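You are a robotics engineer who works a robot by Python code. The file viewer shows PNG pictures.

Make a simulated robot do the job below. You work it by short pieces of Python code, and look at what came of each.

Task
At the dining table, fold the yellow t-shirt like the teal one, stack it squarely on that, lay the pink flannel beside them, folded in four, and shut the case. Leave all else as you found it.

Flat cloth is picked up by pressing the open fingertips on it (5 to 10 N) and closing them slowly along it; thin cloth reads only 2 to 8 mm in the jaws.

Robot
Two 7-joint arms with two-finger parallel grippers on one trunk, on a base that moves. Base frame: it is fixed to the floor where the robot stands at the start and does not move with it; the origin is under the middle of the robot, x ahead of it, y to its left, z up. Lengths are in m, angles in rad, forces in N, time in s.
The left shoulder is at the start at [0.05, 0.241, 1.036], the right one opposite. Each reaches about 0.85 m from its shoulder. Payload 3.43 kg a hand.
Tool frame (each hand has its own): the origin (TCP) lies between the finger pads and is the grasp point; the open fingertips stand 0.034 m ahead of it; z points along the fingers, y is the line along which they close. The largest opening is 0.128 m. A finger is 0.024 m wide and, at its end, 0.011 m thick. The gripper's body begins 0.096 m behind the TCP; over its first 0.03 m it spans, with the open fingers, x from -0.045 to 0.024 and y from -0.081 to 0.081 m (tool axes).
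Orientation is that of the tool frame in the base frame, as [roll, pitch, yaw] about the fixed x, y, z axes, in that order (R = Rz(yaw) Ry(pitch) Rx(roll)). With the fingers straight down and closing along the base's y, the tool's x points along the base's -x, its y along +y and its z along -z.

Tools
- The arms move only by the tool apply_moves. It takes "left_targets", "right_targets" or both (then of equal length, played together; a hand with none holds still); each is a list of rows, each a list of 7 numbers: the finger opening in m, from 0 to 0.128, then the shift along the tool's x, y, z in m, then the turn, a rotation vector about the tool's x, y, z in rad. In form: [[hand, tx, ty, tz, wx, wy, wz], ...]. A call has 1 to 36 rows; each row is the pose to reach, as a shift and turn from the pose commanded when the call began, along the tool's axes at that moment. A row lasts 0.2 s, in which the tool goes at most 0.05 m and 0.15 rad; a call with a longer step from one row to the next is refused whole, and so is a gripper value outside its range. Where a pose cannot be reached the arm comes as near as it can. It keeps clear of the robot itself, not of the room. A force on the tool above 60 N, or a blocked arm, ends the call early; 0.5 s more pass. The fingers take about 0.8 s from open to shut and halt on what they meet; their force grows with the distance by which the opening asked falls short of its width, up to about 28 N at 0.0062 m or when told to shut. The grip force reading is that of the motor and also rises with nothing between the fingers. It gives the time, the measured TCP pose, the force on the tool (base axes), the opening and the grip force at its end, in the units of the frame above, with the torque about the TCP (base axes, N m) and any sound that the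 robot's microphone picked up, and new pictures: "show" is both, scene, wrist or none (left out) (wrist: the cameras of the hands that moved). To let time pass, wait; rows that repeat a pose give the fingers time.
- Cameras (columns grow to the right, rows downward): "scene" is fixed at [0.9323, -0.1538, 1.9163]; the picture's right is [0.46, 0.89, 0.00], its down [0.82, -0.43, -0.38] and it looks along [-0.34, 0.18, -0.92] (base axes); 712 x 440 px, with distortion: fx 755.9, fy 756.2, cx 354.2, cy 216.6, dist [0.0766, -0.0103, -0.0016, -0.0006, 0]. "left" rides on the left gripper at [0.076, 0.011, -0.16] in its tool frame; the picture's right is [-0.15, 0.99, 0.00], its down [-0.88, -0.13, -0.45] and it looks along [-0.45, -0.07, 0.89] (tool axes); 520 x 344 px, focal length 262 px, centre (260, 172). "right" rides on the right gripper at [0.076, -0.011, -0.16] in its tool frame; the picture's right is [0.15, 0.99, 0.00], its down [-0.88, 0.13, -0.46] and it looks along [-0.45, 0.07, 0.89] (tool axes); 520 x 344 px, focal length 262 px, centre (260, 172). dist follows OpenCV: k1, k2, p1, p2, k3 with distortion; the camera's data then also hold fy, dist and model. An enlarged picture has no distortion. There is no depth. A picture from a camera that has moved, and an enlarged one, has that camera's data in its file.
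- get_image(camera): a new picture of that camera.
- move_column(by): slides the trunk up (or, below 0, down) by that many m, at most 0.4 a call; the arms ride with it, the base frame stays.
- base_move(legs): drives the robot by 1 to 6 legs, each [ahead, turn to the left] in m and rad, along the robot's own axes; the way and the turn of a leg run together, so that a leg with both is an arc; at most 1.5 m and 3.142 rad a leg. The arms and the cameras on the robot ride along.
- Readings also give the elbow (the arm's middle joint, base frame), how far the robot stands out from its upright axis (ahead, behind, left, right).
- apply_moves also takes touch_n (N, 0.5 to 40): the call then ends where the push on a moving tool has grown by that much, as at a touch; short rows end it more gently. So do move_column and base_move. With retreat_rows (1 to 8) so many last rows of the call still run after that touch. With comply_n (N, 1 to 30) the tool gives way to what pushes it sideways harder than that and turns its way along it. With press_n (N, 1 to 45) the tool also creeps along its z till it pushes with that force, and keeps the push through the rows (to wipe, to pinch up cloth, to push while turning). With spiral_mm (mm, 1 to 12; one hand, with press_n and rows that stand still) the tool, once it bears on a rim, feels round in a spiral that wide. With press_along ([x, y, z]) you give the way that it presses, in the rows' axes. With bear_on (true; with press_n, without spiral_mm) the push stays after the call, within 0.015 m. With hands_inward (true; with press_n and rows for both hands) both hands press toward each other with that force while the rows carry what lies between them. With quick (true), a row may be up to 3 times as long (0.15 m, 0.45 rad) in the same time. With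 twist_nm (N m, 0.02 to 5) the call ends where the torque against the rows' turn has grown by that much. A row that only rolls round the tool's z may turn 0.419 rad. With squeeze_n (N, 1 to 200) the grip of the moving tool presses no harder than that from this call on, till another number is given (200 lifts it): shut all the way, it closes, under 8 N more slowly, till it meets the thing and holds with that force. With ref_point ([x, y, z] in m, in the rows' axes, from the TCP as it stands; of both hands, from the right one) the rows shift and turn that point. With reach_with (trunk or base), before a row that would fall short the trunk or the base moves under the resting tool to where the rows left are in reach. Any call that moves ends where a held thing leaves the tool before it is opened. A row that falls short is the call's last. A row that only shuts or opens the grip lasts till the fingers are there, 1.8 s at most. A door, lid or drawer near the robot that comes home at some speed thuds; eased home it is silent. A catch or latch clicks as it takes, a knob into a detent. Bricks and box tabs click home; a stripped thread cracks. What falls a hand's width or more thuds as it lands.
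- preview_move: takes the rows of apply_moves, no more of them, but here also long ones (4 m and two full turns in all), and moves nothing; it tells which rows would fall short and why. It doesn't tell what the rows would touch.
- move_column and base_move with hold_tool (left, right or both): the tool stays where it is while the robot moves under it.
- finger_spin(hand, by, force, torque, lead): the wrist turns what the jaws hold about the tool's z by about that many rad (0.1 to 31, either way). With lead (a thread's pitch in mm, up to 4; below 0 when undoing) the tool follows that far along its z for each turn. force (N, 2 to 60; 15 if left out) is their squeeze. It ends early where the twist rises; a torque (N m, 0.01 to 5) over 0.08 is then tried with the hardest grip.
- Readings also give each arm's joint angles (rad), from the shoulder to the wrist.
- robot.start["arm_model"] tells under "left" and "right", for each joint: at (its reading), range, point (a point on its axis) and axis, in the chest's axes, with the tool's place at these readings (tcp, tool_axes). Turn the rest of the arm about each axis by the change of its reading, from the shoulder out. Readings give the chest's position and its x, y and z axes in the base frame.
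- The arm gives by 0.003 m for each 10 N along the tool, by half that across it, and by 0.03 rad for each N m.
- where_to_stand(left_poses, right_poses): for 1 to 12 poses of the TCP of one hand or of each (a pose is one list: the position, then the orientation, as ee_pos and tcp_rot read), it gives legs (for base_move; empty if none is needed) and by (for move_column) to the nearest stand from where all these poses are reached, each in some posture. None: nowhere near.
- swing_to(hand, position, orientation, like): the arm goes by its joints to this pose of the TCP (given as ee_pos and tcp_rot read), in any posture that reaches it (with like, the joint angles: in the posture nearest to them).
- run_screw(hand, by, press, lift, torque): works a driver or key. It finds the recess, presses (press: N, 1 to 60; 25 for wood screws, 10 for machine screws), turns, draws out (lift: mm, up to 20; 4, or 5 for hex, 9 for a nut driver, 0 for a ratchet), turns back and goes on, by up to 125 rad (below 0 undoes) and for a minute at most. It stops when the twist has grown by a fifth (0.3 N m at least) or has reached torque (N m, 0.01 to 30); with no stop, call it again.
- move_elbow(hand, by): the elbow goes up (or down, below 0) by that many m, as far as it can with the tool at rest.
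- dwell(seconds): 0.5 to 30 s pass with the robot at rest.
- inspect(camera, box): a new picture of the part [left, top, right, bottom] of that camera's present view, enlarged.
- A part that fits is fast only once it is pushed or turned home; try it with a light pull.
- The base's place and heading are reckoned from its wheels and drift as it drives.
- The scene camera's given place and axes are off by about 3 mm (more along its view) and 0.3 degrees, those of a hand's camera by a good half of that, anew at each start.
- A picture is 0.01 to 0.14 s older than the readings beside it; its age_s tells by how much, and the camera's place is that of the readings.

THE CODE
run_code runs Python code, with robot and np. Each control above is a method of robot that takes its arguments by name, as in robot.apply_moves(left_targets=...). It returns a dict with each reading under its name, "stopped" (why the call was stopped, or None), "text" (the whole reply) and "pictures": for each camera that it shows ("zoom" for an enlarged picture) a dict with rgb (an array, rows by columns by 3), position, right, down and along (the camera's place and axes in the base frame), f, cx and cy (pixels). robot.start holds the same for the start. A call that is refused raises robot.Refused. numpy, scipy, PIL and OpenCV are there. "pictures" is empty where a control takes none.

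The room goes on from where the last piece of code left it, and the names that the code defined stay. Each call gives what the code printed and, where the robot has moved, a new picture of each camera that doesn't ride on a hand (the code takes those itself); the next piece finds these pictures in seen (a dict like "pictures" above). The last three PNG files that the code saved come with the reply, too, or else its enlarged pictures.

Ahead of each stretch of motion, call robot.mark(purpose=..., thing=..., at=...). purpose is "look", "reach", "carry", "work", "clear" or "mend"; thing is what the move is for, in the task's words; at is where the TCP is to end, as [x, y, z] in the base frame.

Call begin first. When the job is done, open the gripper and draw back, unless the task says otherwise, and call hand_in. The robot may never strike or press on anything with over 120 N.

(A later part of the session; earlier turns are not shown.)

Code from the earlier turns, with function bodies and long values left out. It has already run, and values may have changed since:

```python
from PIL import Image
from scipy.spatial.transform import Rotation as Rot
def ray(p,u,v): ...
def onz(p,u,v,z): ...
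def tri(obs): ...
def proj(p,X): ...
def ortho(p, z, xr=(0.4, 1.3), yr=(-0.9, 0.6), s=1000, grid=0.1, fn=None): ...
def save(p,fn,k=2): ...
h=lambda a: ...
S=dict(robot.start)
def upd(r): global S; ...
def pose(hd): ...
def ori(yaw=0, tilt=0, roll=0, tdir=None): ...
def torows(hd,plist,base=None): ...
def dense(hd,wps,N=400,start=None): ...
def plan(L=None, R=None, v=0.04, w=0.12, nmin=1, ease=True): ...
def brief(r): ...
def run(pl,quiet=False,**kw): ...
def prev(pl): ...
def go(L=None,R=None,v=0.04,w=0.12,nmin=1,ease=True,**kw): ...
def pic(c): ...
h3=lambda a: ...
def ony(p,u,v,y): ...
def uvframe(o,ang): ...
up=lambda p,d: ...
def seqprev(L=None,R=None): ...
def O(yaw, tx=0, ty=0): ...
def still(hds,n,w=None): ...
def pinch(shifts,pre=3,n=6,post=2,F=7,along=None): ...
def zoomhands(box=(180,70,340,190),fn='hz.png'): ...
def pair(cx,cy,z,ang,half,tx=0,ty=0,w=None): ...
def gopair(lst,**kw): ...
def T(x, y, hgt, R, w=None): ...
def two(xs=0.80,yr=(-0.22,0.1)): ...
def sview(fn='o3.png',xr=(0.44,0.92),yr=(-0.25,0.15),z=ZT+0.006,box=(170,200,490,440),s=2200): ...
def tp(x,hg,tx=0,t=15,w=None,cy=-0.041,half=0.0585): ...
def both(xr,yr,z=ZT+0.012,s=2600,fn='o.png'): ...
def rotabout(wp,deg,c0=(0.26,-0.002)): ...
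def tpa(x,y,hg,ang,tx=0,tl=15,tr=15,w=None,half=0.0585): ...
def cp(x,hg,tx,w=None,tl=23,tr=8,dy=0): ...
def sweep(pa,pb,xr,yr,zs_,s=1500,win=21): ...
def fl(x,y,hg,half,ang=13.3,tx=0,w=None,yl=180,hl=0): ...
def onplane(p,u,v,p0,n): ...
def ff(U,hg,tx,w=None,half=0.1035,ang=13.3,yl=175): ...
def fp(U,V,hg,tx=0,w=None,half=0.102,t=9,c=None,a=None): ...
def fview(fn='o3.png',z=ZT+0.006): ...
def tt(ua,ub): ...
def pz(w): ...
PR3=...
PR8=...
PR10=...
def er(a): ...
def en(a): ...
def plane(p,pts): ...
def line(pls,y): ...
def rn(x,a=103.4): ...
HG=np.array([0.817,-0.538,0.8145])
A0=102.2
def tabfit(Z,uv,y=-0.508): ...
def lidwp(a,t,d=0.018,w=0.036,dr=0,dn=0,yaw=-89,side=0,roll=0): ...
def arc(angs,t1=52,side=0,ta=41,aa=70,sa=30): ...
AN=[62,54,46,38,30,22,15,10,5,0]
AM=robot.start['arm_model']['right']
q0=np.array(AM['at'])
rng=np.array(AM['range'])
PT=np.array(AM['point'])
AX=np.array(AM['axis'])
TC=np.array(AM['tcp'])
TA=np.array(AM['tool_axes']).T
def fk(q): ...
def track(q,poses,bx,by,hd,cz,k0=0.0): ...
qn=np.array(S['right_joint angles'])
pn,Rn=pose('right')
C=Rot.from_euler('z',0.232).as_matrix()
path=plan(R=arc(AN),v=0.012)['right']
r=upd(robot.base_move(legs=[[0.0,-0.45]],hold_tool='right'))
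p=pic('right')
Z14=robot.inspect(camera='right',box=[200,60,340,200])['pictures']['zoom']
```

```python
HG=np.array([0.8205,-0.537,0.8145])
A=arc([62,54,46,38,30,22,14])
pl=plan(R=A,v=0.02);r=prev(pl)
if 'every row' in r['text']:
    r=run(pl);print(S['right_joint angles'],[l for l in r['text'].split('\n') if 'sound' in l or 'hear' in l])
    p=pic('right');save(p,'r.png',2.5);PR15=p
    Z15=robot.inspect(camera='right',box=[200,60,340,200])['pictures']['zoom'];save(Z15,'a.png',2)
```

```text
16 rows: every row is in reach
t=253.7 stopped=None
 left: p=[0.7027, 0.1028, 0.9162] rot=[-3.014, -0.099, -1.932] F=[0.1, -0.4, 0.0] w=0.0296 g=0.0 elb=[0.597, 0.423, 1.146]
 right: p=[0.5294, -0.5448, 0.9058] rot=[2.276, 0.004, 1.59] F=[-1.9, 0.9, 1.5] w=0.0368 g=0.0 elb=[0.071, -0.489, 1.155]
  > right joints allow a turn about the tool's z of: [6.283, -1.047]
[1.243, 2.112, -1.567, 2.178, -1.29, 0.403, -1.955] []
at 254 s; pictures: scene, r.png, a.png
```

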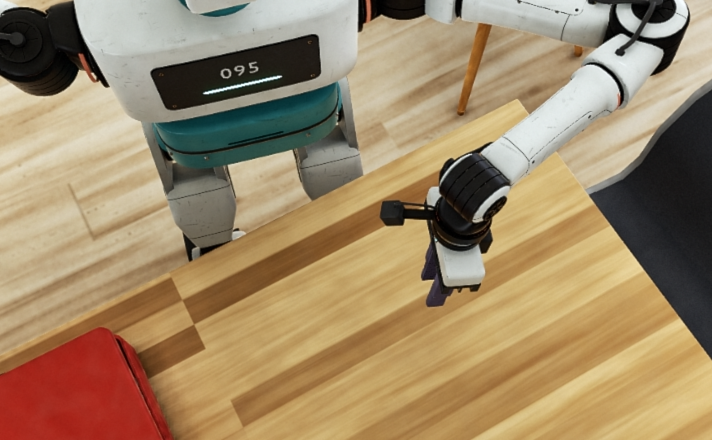

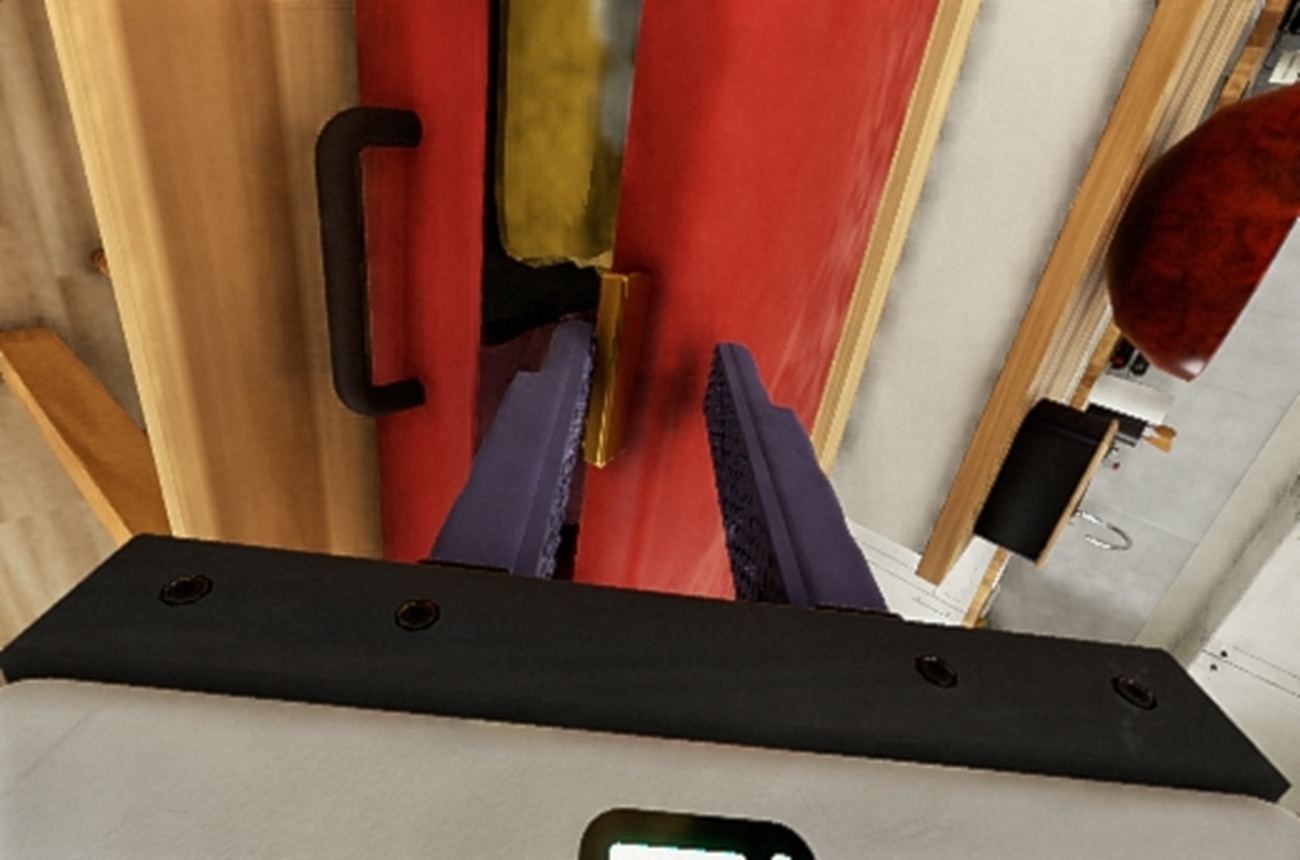

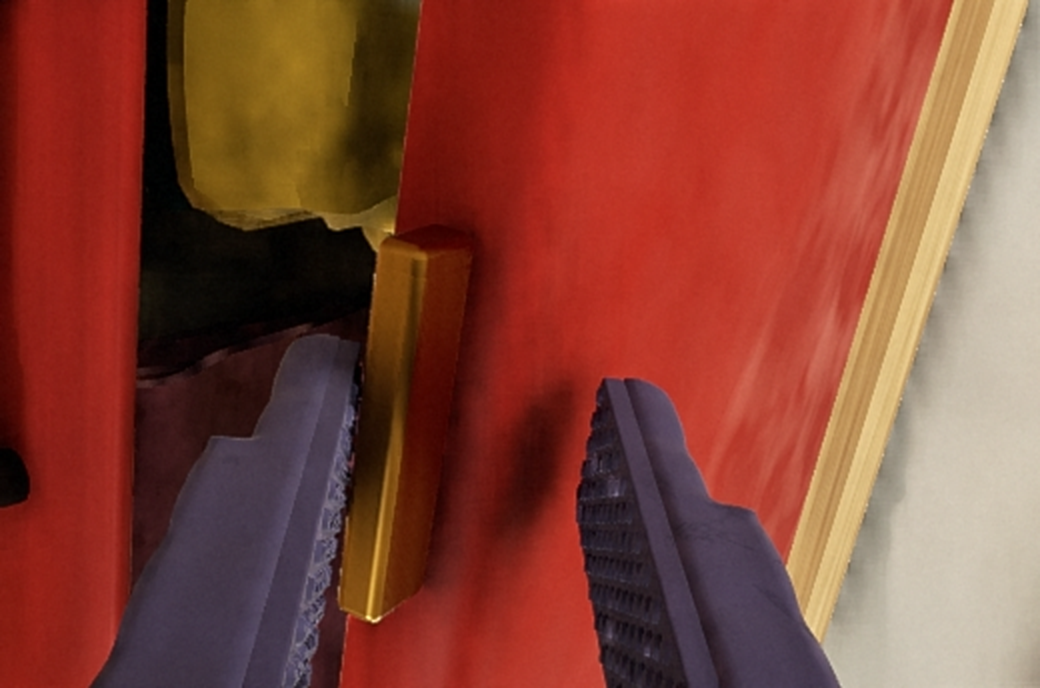

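```python
p0,R0=pose('right')
def seg(Z,a,b,L,dirv=np.array([-0.0175,1,0])):
    o,d1=ray(Z,*a);_,d2=ray(Z,*b);s=np.linalg.lstsq(np.c_[d1,-d2],dirv*L,rcond=None)[0]
    return o+d1*s[0],o+d2*s[1]
for n,a_,b_ in [('tip',(412,252),(372,618)),('tiplow',(384,240),(341,607))]:
    for L in (0.058,0.06):
        x1,x2=seg(Z15,np.array(a_)/2,np.array(b_)/2,L);m=(x1+x2)/2;print(n,L,m.round(4),R0.inv().apply(m-p0).round(4),round(float(np.hypot(*(m-HG)[[0,2]])),4))
def sh(p,d=(0.0036,0.001,0)):
    q=dict(p);q['position']=np.array(p['position'])+d;return q
print('near rim outer',line([plane(sh(PR3),[(424,150),(432,560)]),plane(sh(PR8),[(10,497),(780,561)]),plane(sh(PR10),[(195,10),(345,405)]),plane(PR15,[(478,10),(466,440)])],-0.544))
print('handle bar',line([plane(sh(PR10),[(150,30),(215,200)]),plane(sh(PR3),[(268,0),(272,50)]),plane(PR15,[(338,160),(352,370)])],-0.544))
for a in (0,-1.5):
    P_,R_,w_=arc([a])[0];print(a,'low tip',(P_+R_.apply([0,-0.018,0.034])).round(4),(P_+R_.apply([0,-0.029,0.034])).round(4),(P_+R_.apply([0,-0.036,0.012])).round(4),'up tip',(P_+R_.apply([0,0.018,0.034])).round(4))
```

```text
tip 0.058 [ 0.5328 -0.5418  0.8864] [ 0.0031 -0.0126  0.0152] 0.2966
tip 0.06 [ 0.5374 -0.5442  0.8825] [ 0.0005 -0.0126  0.0212] 0.2912
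tiplow 0.058 [ 0.5303 -0.5409  0.8825] [ 0.0039 -0.0171  0.0159] 0.298
tiplow 0.06 [ 0.5349 -0.5434  0.8784] [ 0.0014 -0.0173  0.0219] 0.2927
near rim outer [0.5384 0.8112]
handle bar [0.5108 0.781 ]
0 low tip [ 0.533  -0.5442  0.8015] [ 0.5263 -0.5443  0.7928] [ 0.5046 -0.5447  0.8008] up tip [ 0.5552 -0.5438  0.8298]
-1.5 low tip [ 0.5328 -0.5442  0.7939] [ 0.5261 -0.5443  0.7852] [ 0.5044 -0.5447  0.7933] up tip [ 0.555  -0.5438  0.8223]
at 254 s; pictures: none, as the robot has not moved
```

```python
pl=plan(R=arc([9,5,3.2]),v=0.010);r=prev(pl)
def snd(r): return [l for l in r['text'].split('\n') if 'sound' in l.lower() or 'hear' in l or 'click' in l or 'thud' in l or 'microphone' in l]
if 'every row' in r['text']:
    r=run(pl);print(snd(r))
    if not r['stopped']:
        r=go(R=arc([1.5,-0.3]),v=0.003,ease=False,touch_n=8);print(snd(r))
    p=pic('right');save(p,'r.png',2.5);PR16=p
    Z16=robot.inspect(camera='right',box=[200,60,340,200])['pictures']['zoom'];save(Z16,'a.png',2)
    zs=robot.inspect(camera='scene',box=[0,300,200,440])['pictures']['zoom'];save(zs,'b.png',1.4)
```

```text
7 rows: every row is in reach
t=255.5 stopped=None
 left: p=[0.7028, 0.1028, 0.9161] rot=[-3.014, -0.099, -1.93] F=[0.2, -0.4, 0.0] w=0.0296 g=0.0 elb=[0.597, 0.423, 1.146]
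 right: p=[0.5189, -0.5441, 0.8532] rot=[2.238, -0.005, 1.59] F=[-1.5, -0.3, 0.2] w=0.0366 g=0.1 elb=[0.071, -0.491, 1.134]
  > right joints allow a turn about the tool's z of: [6.283, -0.873]
[]
t=257.1 stopped=stopped in row 6 (right hand): the force on the tool changed by as much as was asked; the commanded pose now lies on the row's line, as far along as the tool got
 left: p=[0.7026, 0.103, 0.9161] rot=[-3.016, -0.099, -1.93] F=[-0.1, -0.2, 0.6] w=0.0296 g=0.0 elb=[0.597, 0.423, 1.146]
 right: p=[0.5186, -0.5442, 0.8469] rot=[2.234, 0.0, 1.588] F=[-0.3, -0.2, 2.7] w=0.0368 g=0.5 elb=[0.073, -0.493, 1.133]
  > right joints allow a turn about the tool's z of: [6.283, -0.873]
  > stopped in row 6 (right hand): the force on the tool changed by as much as was asked; the commanded pose now lies on the row's line, as far along as the tool got
[]
at 257 s; pictures: scene, r.png, a.png, b.png
```

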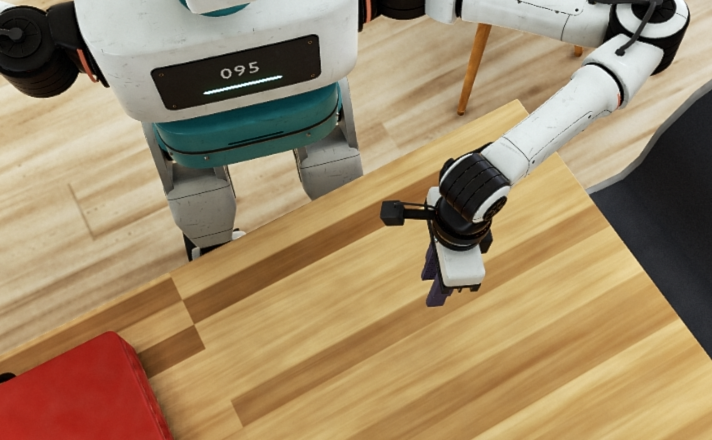

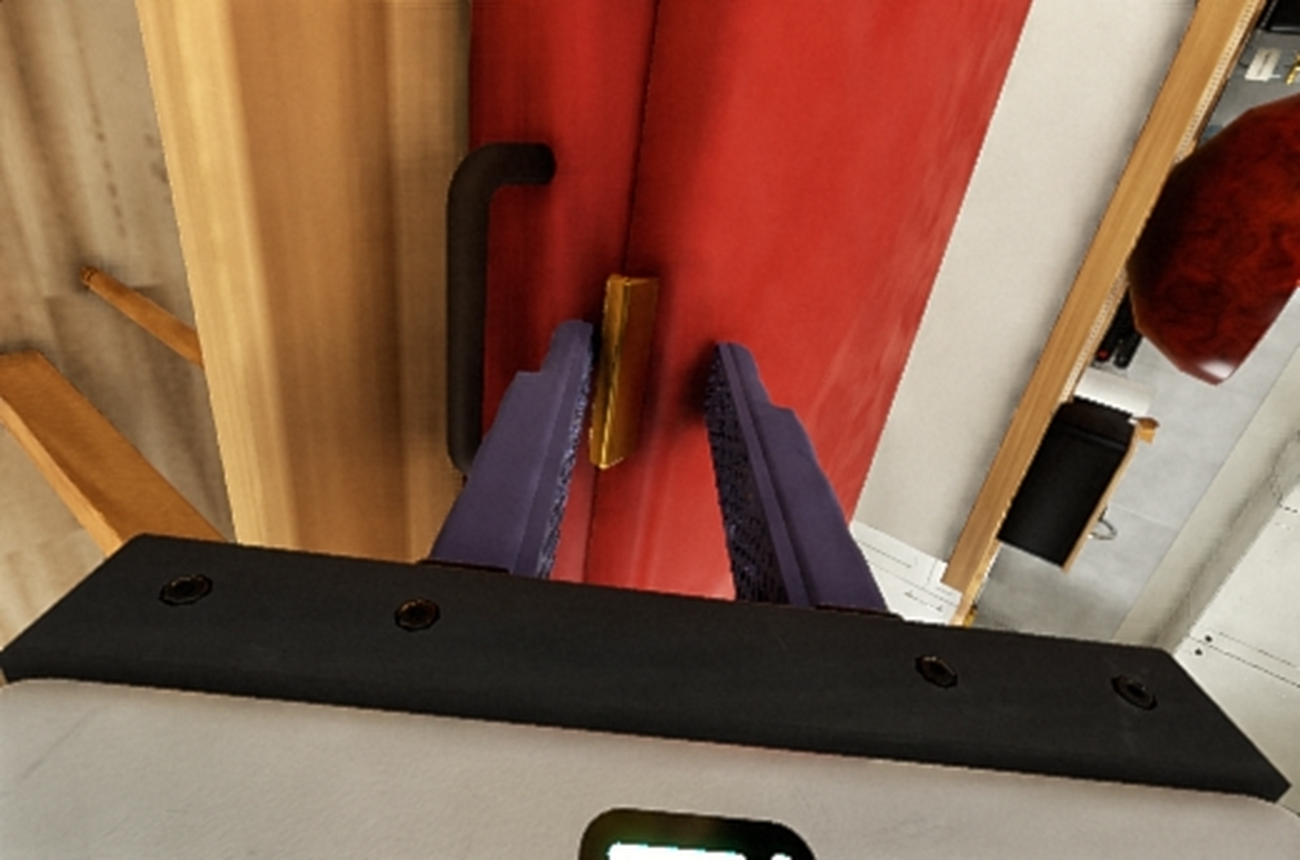

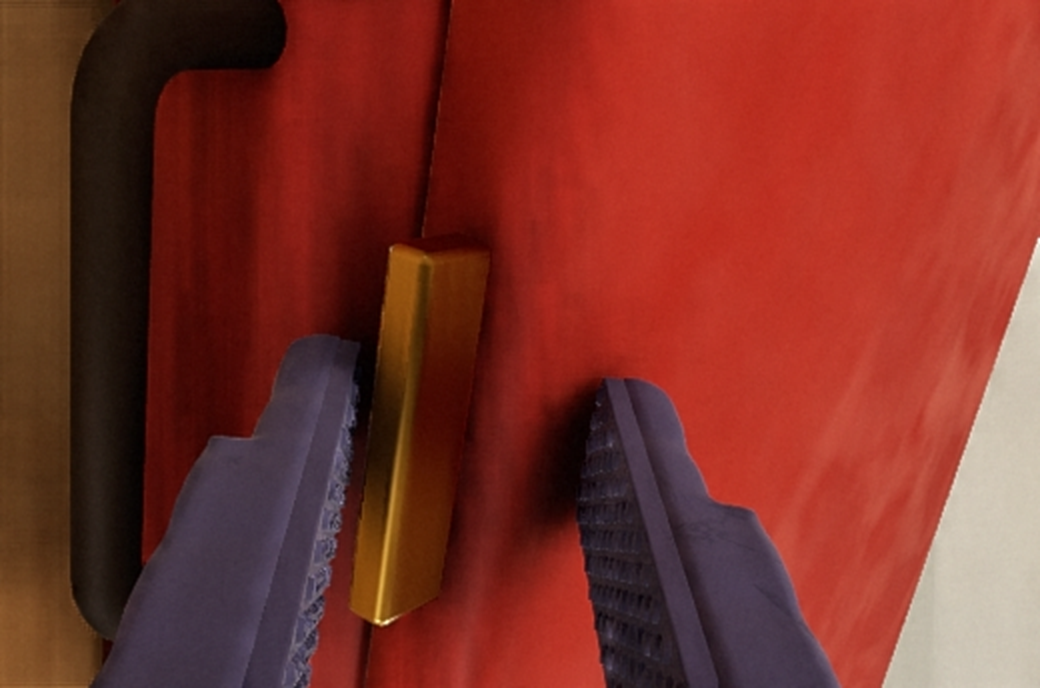

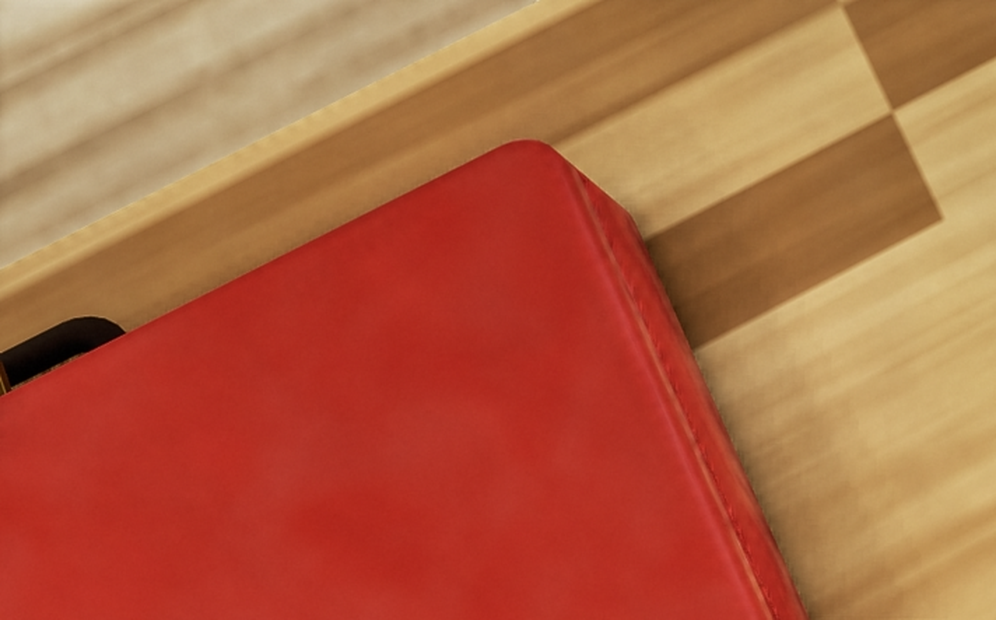

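```python
print(r['text'])
p0,R0=pose('right')
x1,x2=seg(Z16,np.array((390,246))/2,np.array((351,606))/2,0.058);print((x1+x2)/2)
Z17=robot.inspect(camera='right',box=[225,20,285,80])['pictures']['zoom'];save(Z17,'a.png',2)
zs=robot.inspect(camera='scene',box=[90,325,205,440])['pictures']['zoom'];save(zs,'b.png',1.8)
```

```text
time: 257.1
left_ee_pos: [0.7026, 0.103, 0.9161]
left_tcp_rot: [-3.016, -0.099, -1.93]
left_ft_force: [-0.1, -0.2, 0.6]
left_moment: [-0.1, -0.01, -0.2]
left_width: 0.0296
left_gripper_force: 0.0
left_joint angles: [1.777, 0.962, -1.67, 2.105, -1.485, 1.419, -0.574]
left_elbow: [0.597, 0.423, 1.146]
right_ee_pos: [0.5186, -0.5442, 0.8469]
right_tcp_rot: [2.234, 0.0, 1.588]
right_ft_force: [-0.3, -0.2, 2.7]
right_moment: [0.12, 0.04, 0.17]
right_width: 0.0368
right_gripper_force: 0.5
right_joint angles: [1.347, 2.08, -1.871, 2.129, -1.196, 0.225, -2.208]
right_elbow: [0.073, -0.493, 1.133]
right joints allow a turn about the tool's z of: [6.283, -0.873]
trunk travel left (down, up): [-0.28, 0.121]
robot x, y, heading: [0.2573, 0.0013, -0.216]
stands out: [0.47, 0.28, 0.54, 0.58]
chest position: [0.2614, -0.0001, 1.1087]
chest axes: [[0.9781, -0.2081, 0.0001], [0.2081, 0.9781, -0.0001], [-0.0001, 0.0002, 1.0]]
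stopped in row 6 (right hand): the force on the tool changed by as much as was asked; the commanded pose now lies on the row's line, as far along as the tool got
[ 0.5239 -0.5419  0.8224]
at 257 s; pictures: a.png, b.png
```

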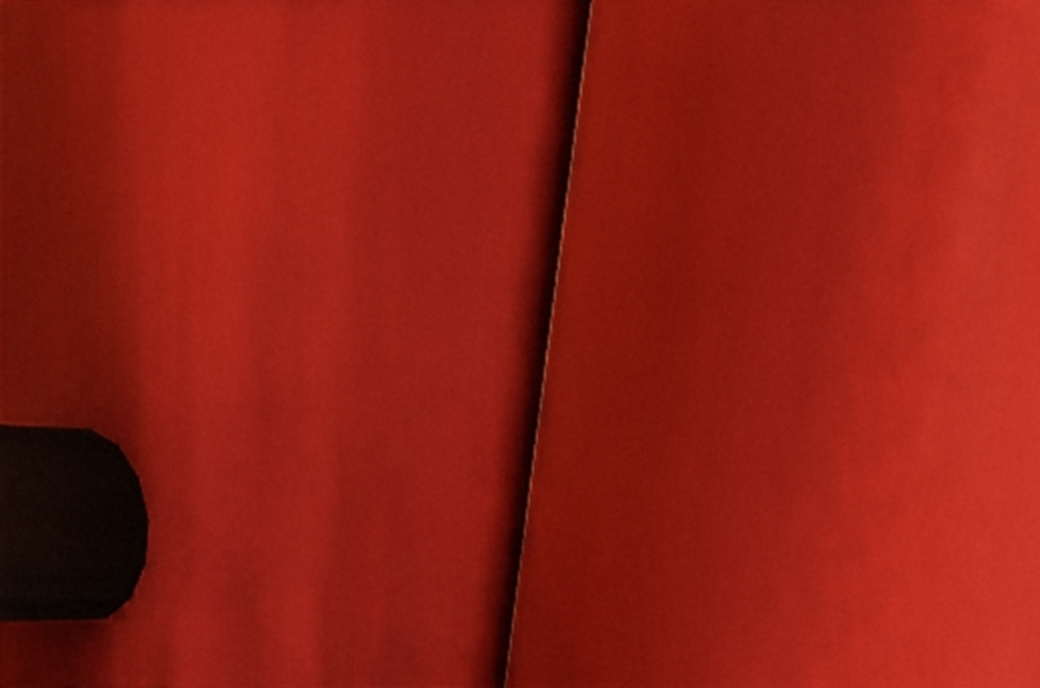

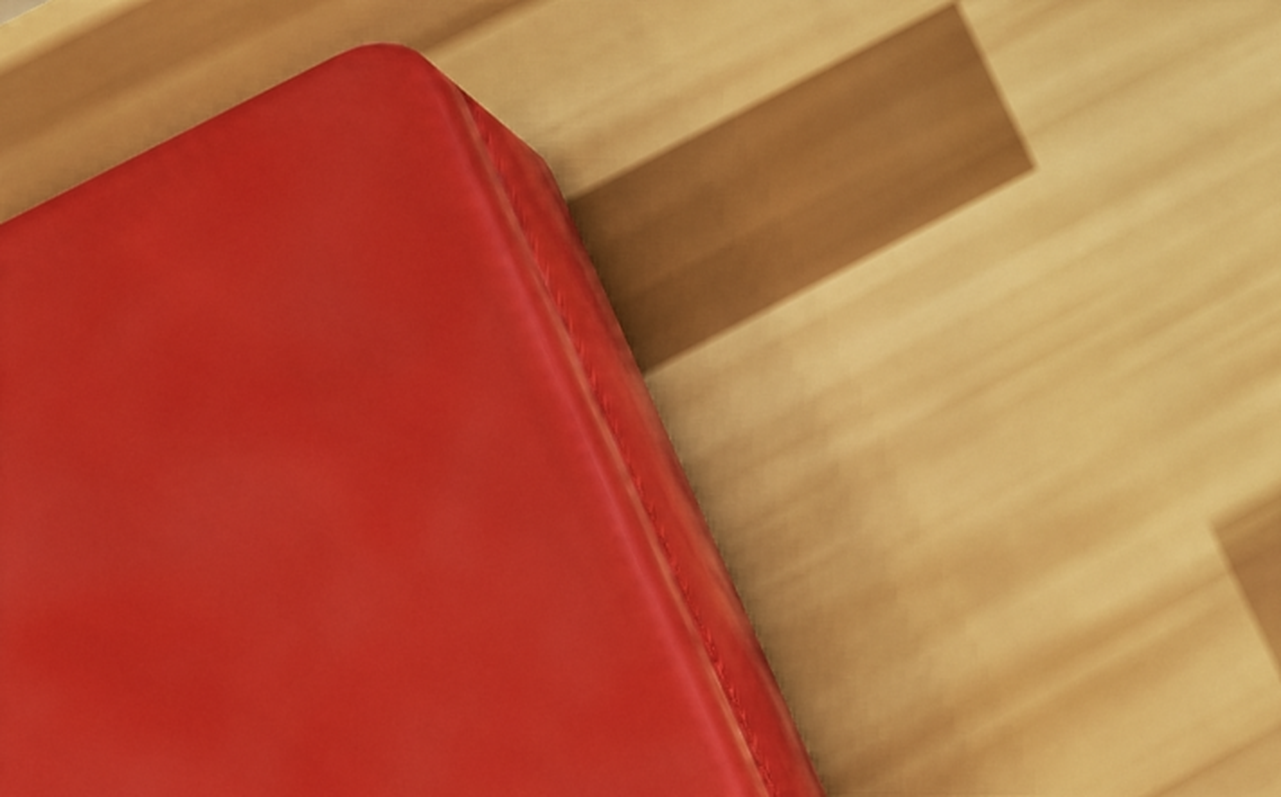

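```python
p0,R0=pose('right')
W=[(p0+[-0.012,0,0.007],R0,0.046),(p0+[-0.035,0,0.024],R0,0.055),(p0+[-0.05,0,0.07],ori(-89,47,tdir=1),0.065),(p0+[-0.045,0,0.135],ori(-89,42,tdir=1),0.07)]
pl=plan(R=W,v=0.022);r=prev(pl)
if 'every row' in r['text']:
    robot.mark(purpose='clear',thing='lid of the case',at=[float(x) for x in W[-1][0]])
    r=run(pl);print(snd(r))
    p=pic('right');save(p,'r.png',2.5);PR18=p
    zs2=robot.inspect(camera='scene',box=[90,325,205,440])['pictures']['zoom'];save(zs2,'b.png',1.8)
    print(np.abs(zs2['rgb'].astype(int)-zs['rgb'].astype(int)).mean())
```

```text
9 rows: every row is in reach
t=259.5 stopped=None
 left: p=[0.7027, 0.1028, 0.9162] rot=[-3.014, -0.099, -1.932] F=[-0.3, -0.4, 0.6] w=0.0296 g=0.0 elb=[0.597, 0.423, 1.146]
 right: p=[0.4733, -0.5437, 0.9813] rot=[2.412, -0.003, 1.588] F=[-1.0, -1.0, -0.8] w=0.0706 g=0.1 elb=[0.034, -0.446, 1.185]
  > right joints allow a turn about the tool's z of: [5.934, -1.047]
[]
1.2701268589207058
at 260 s; pictures: scene, r.png, b.png
```

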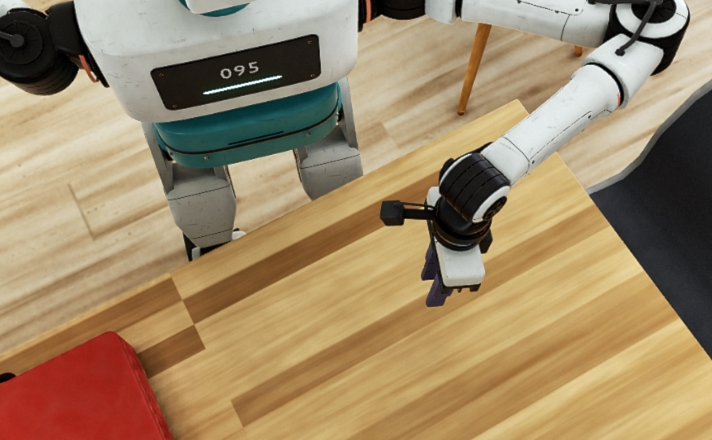

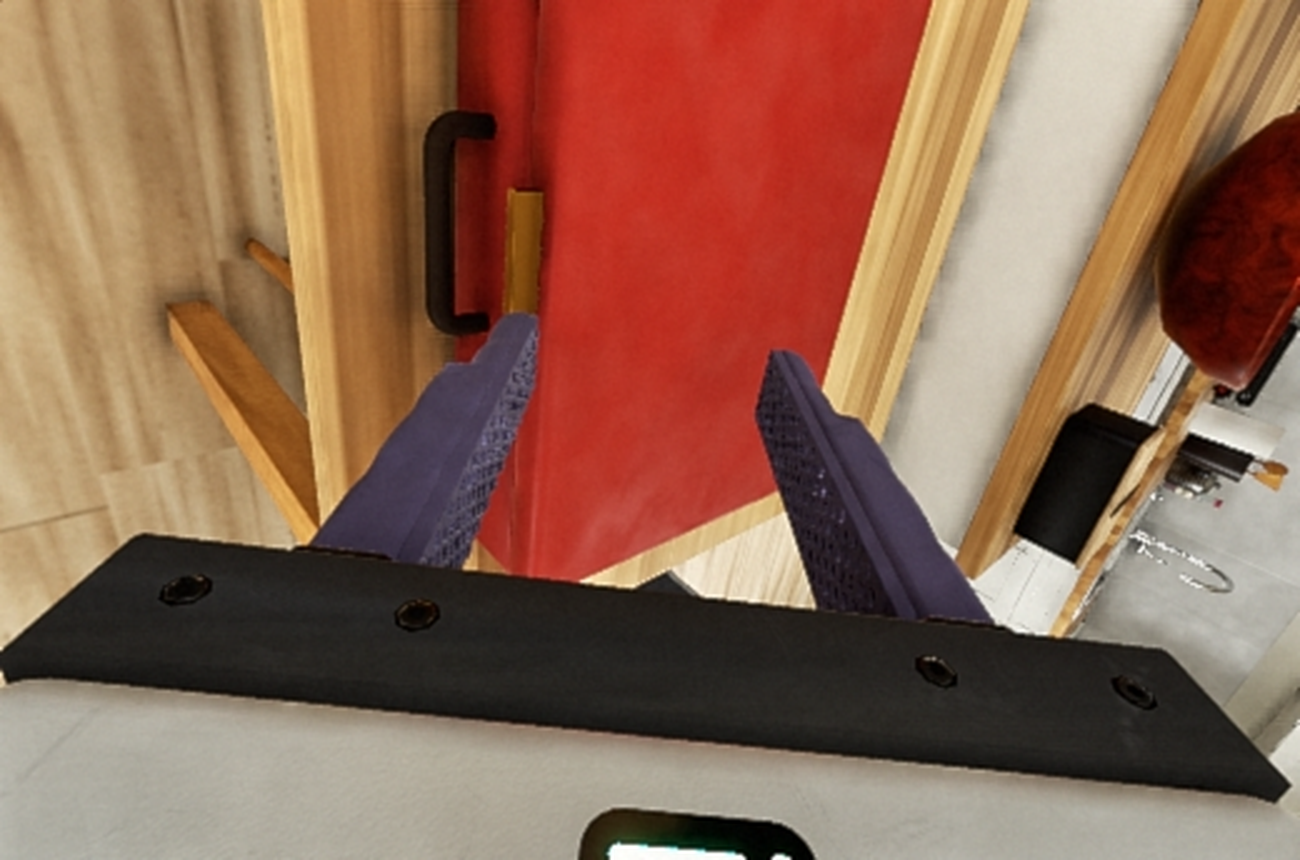

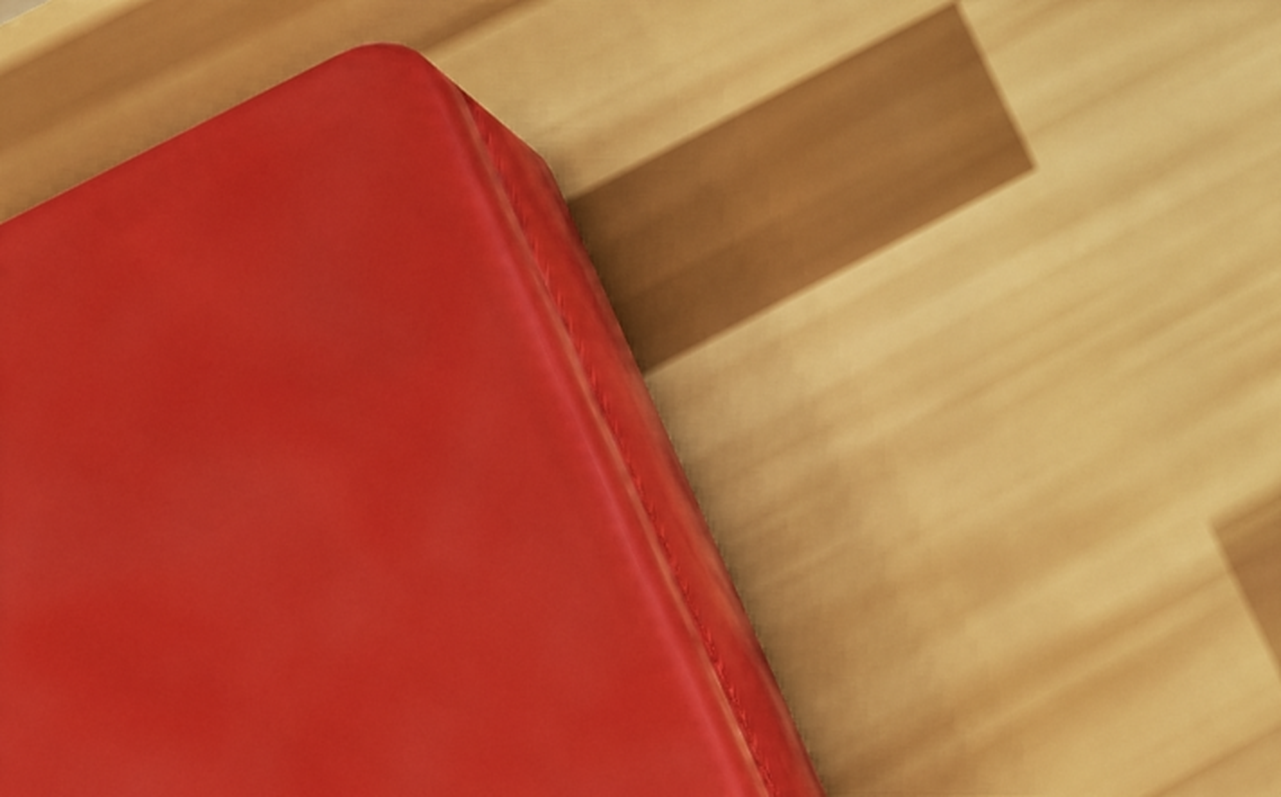

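```python
a=robot.start['pictures']['scene']['rgb'];b=pic('scene')['rgb']
Image.fromarray(np.hstack([a,b])).save('cmp.png')
```

```text
at 260 s; pictures: cmp.png
```

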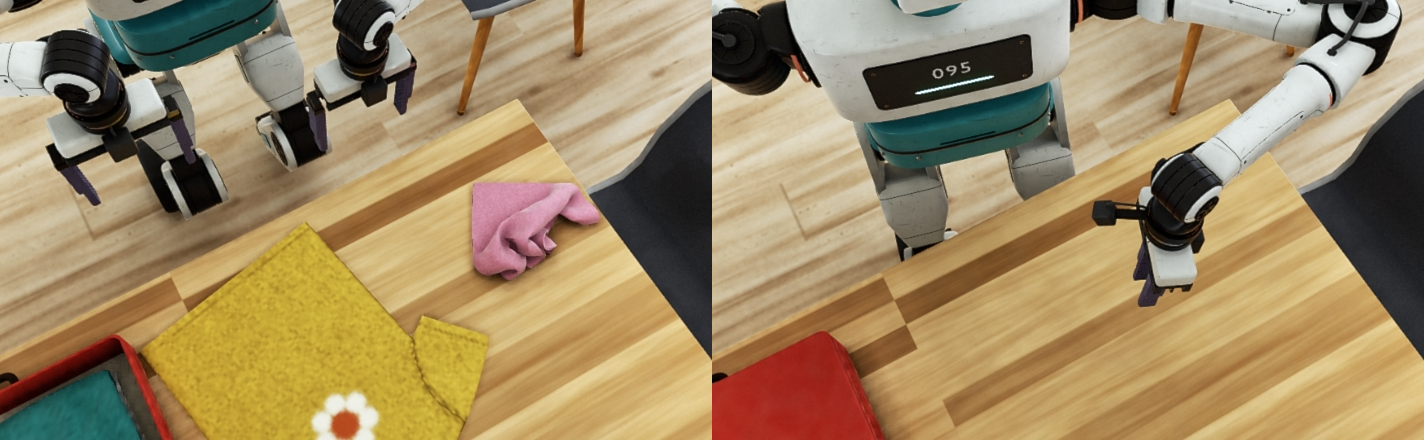

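Request:
hand_in()

```text
Handed in.
```

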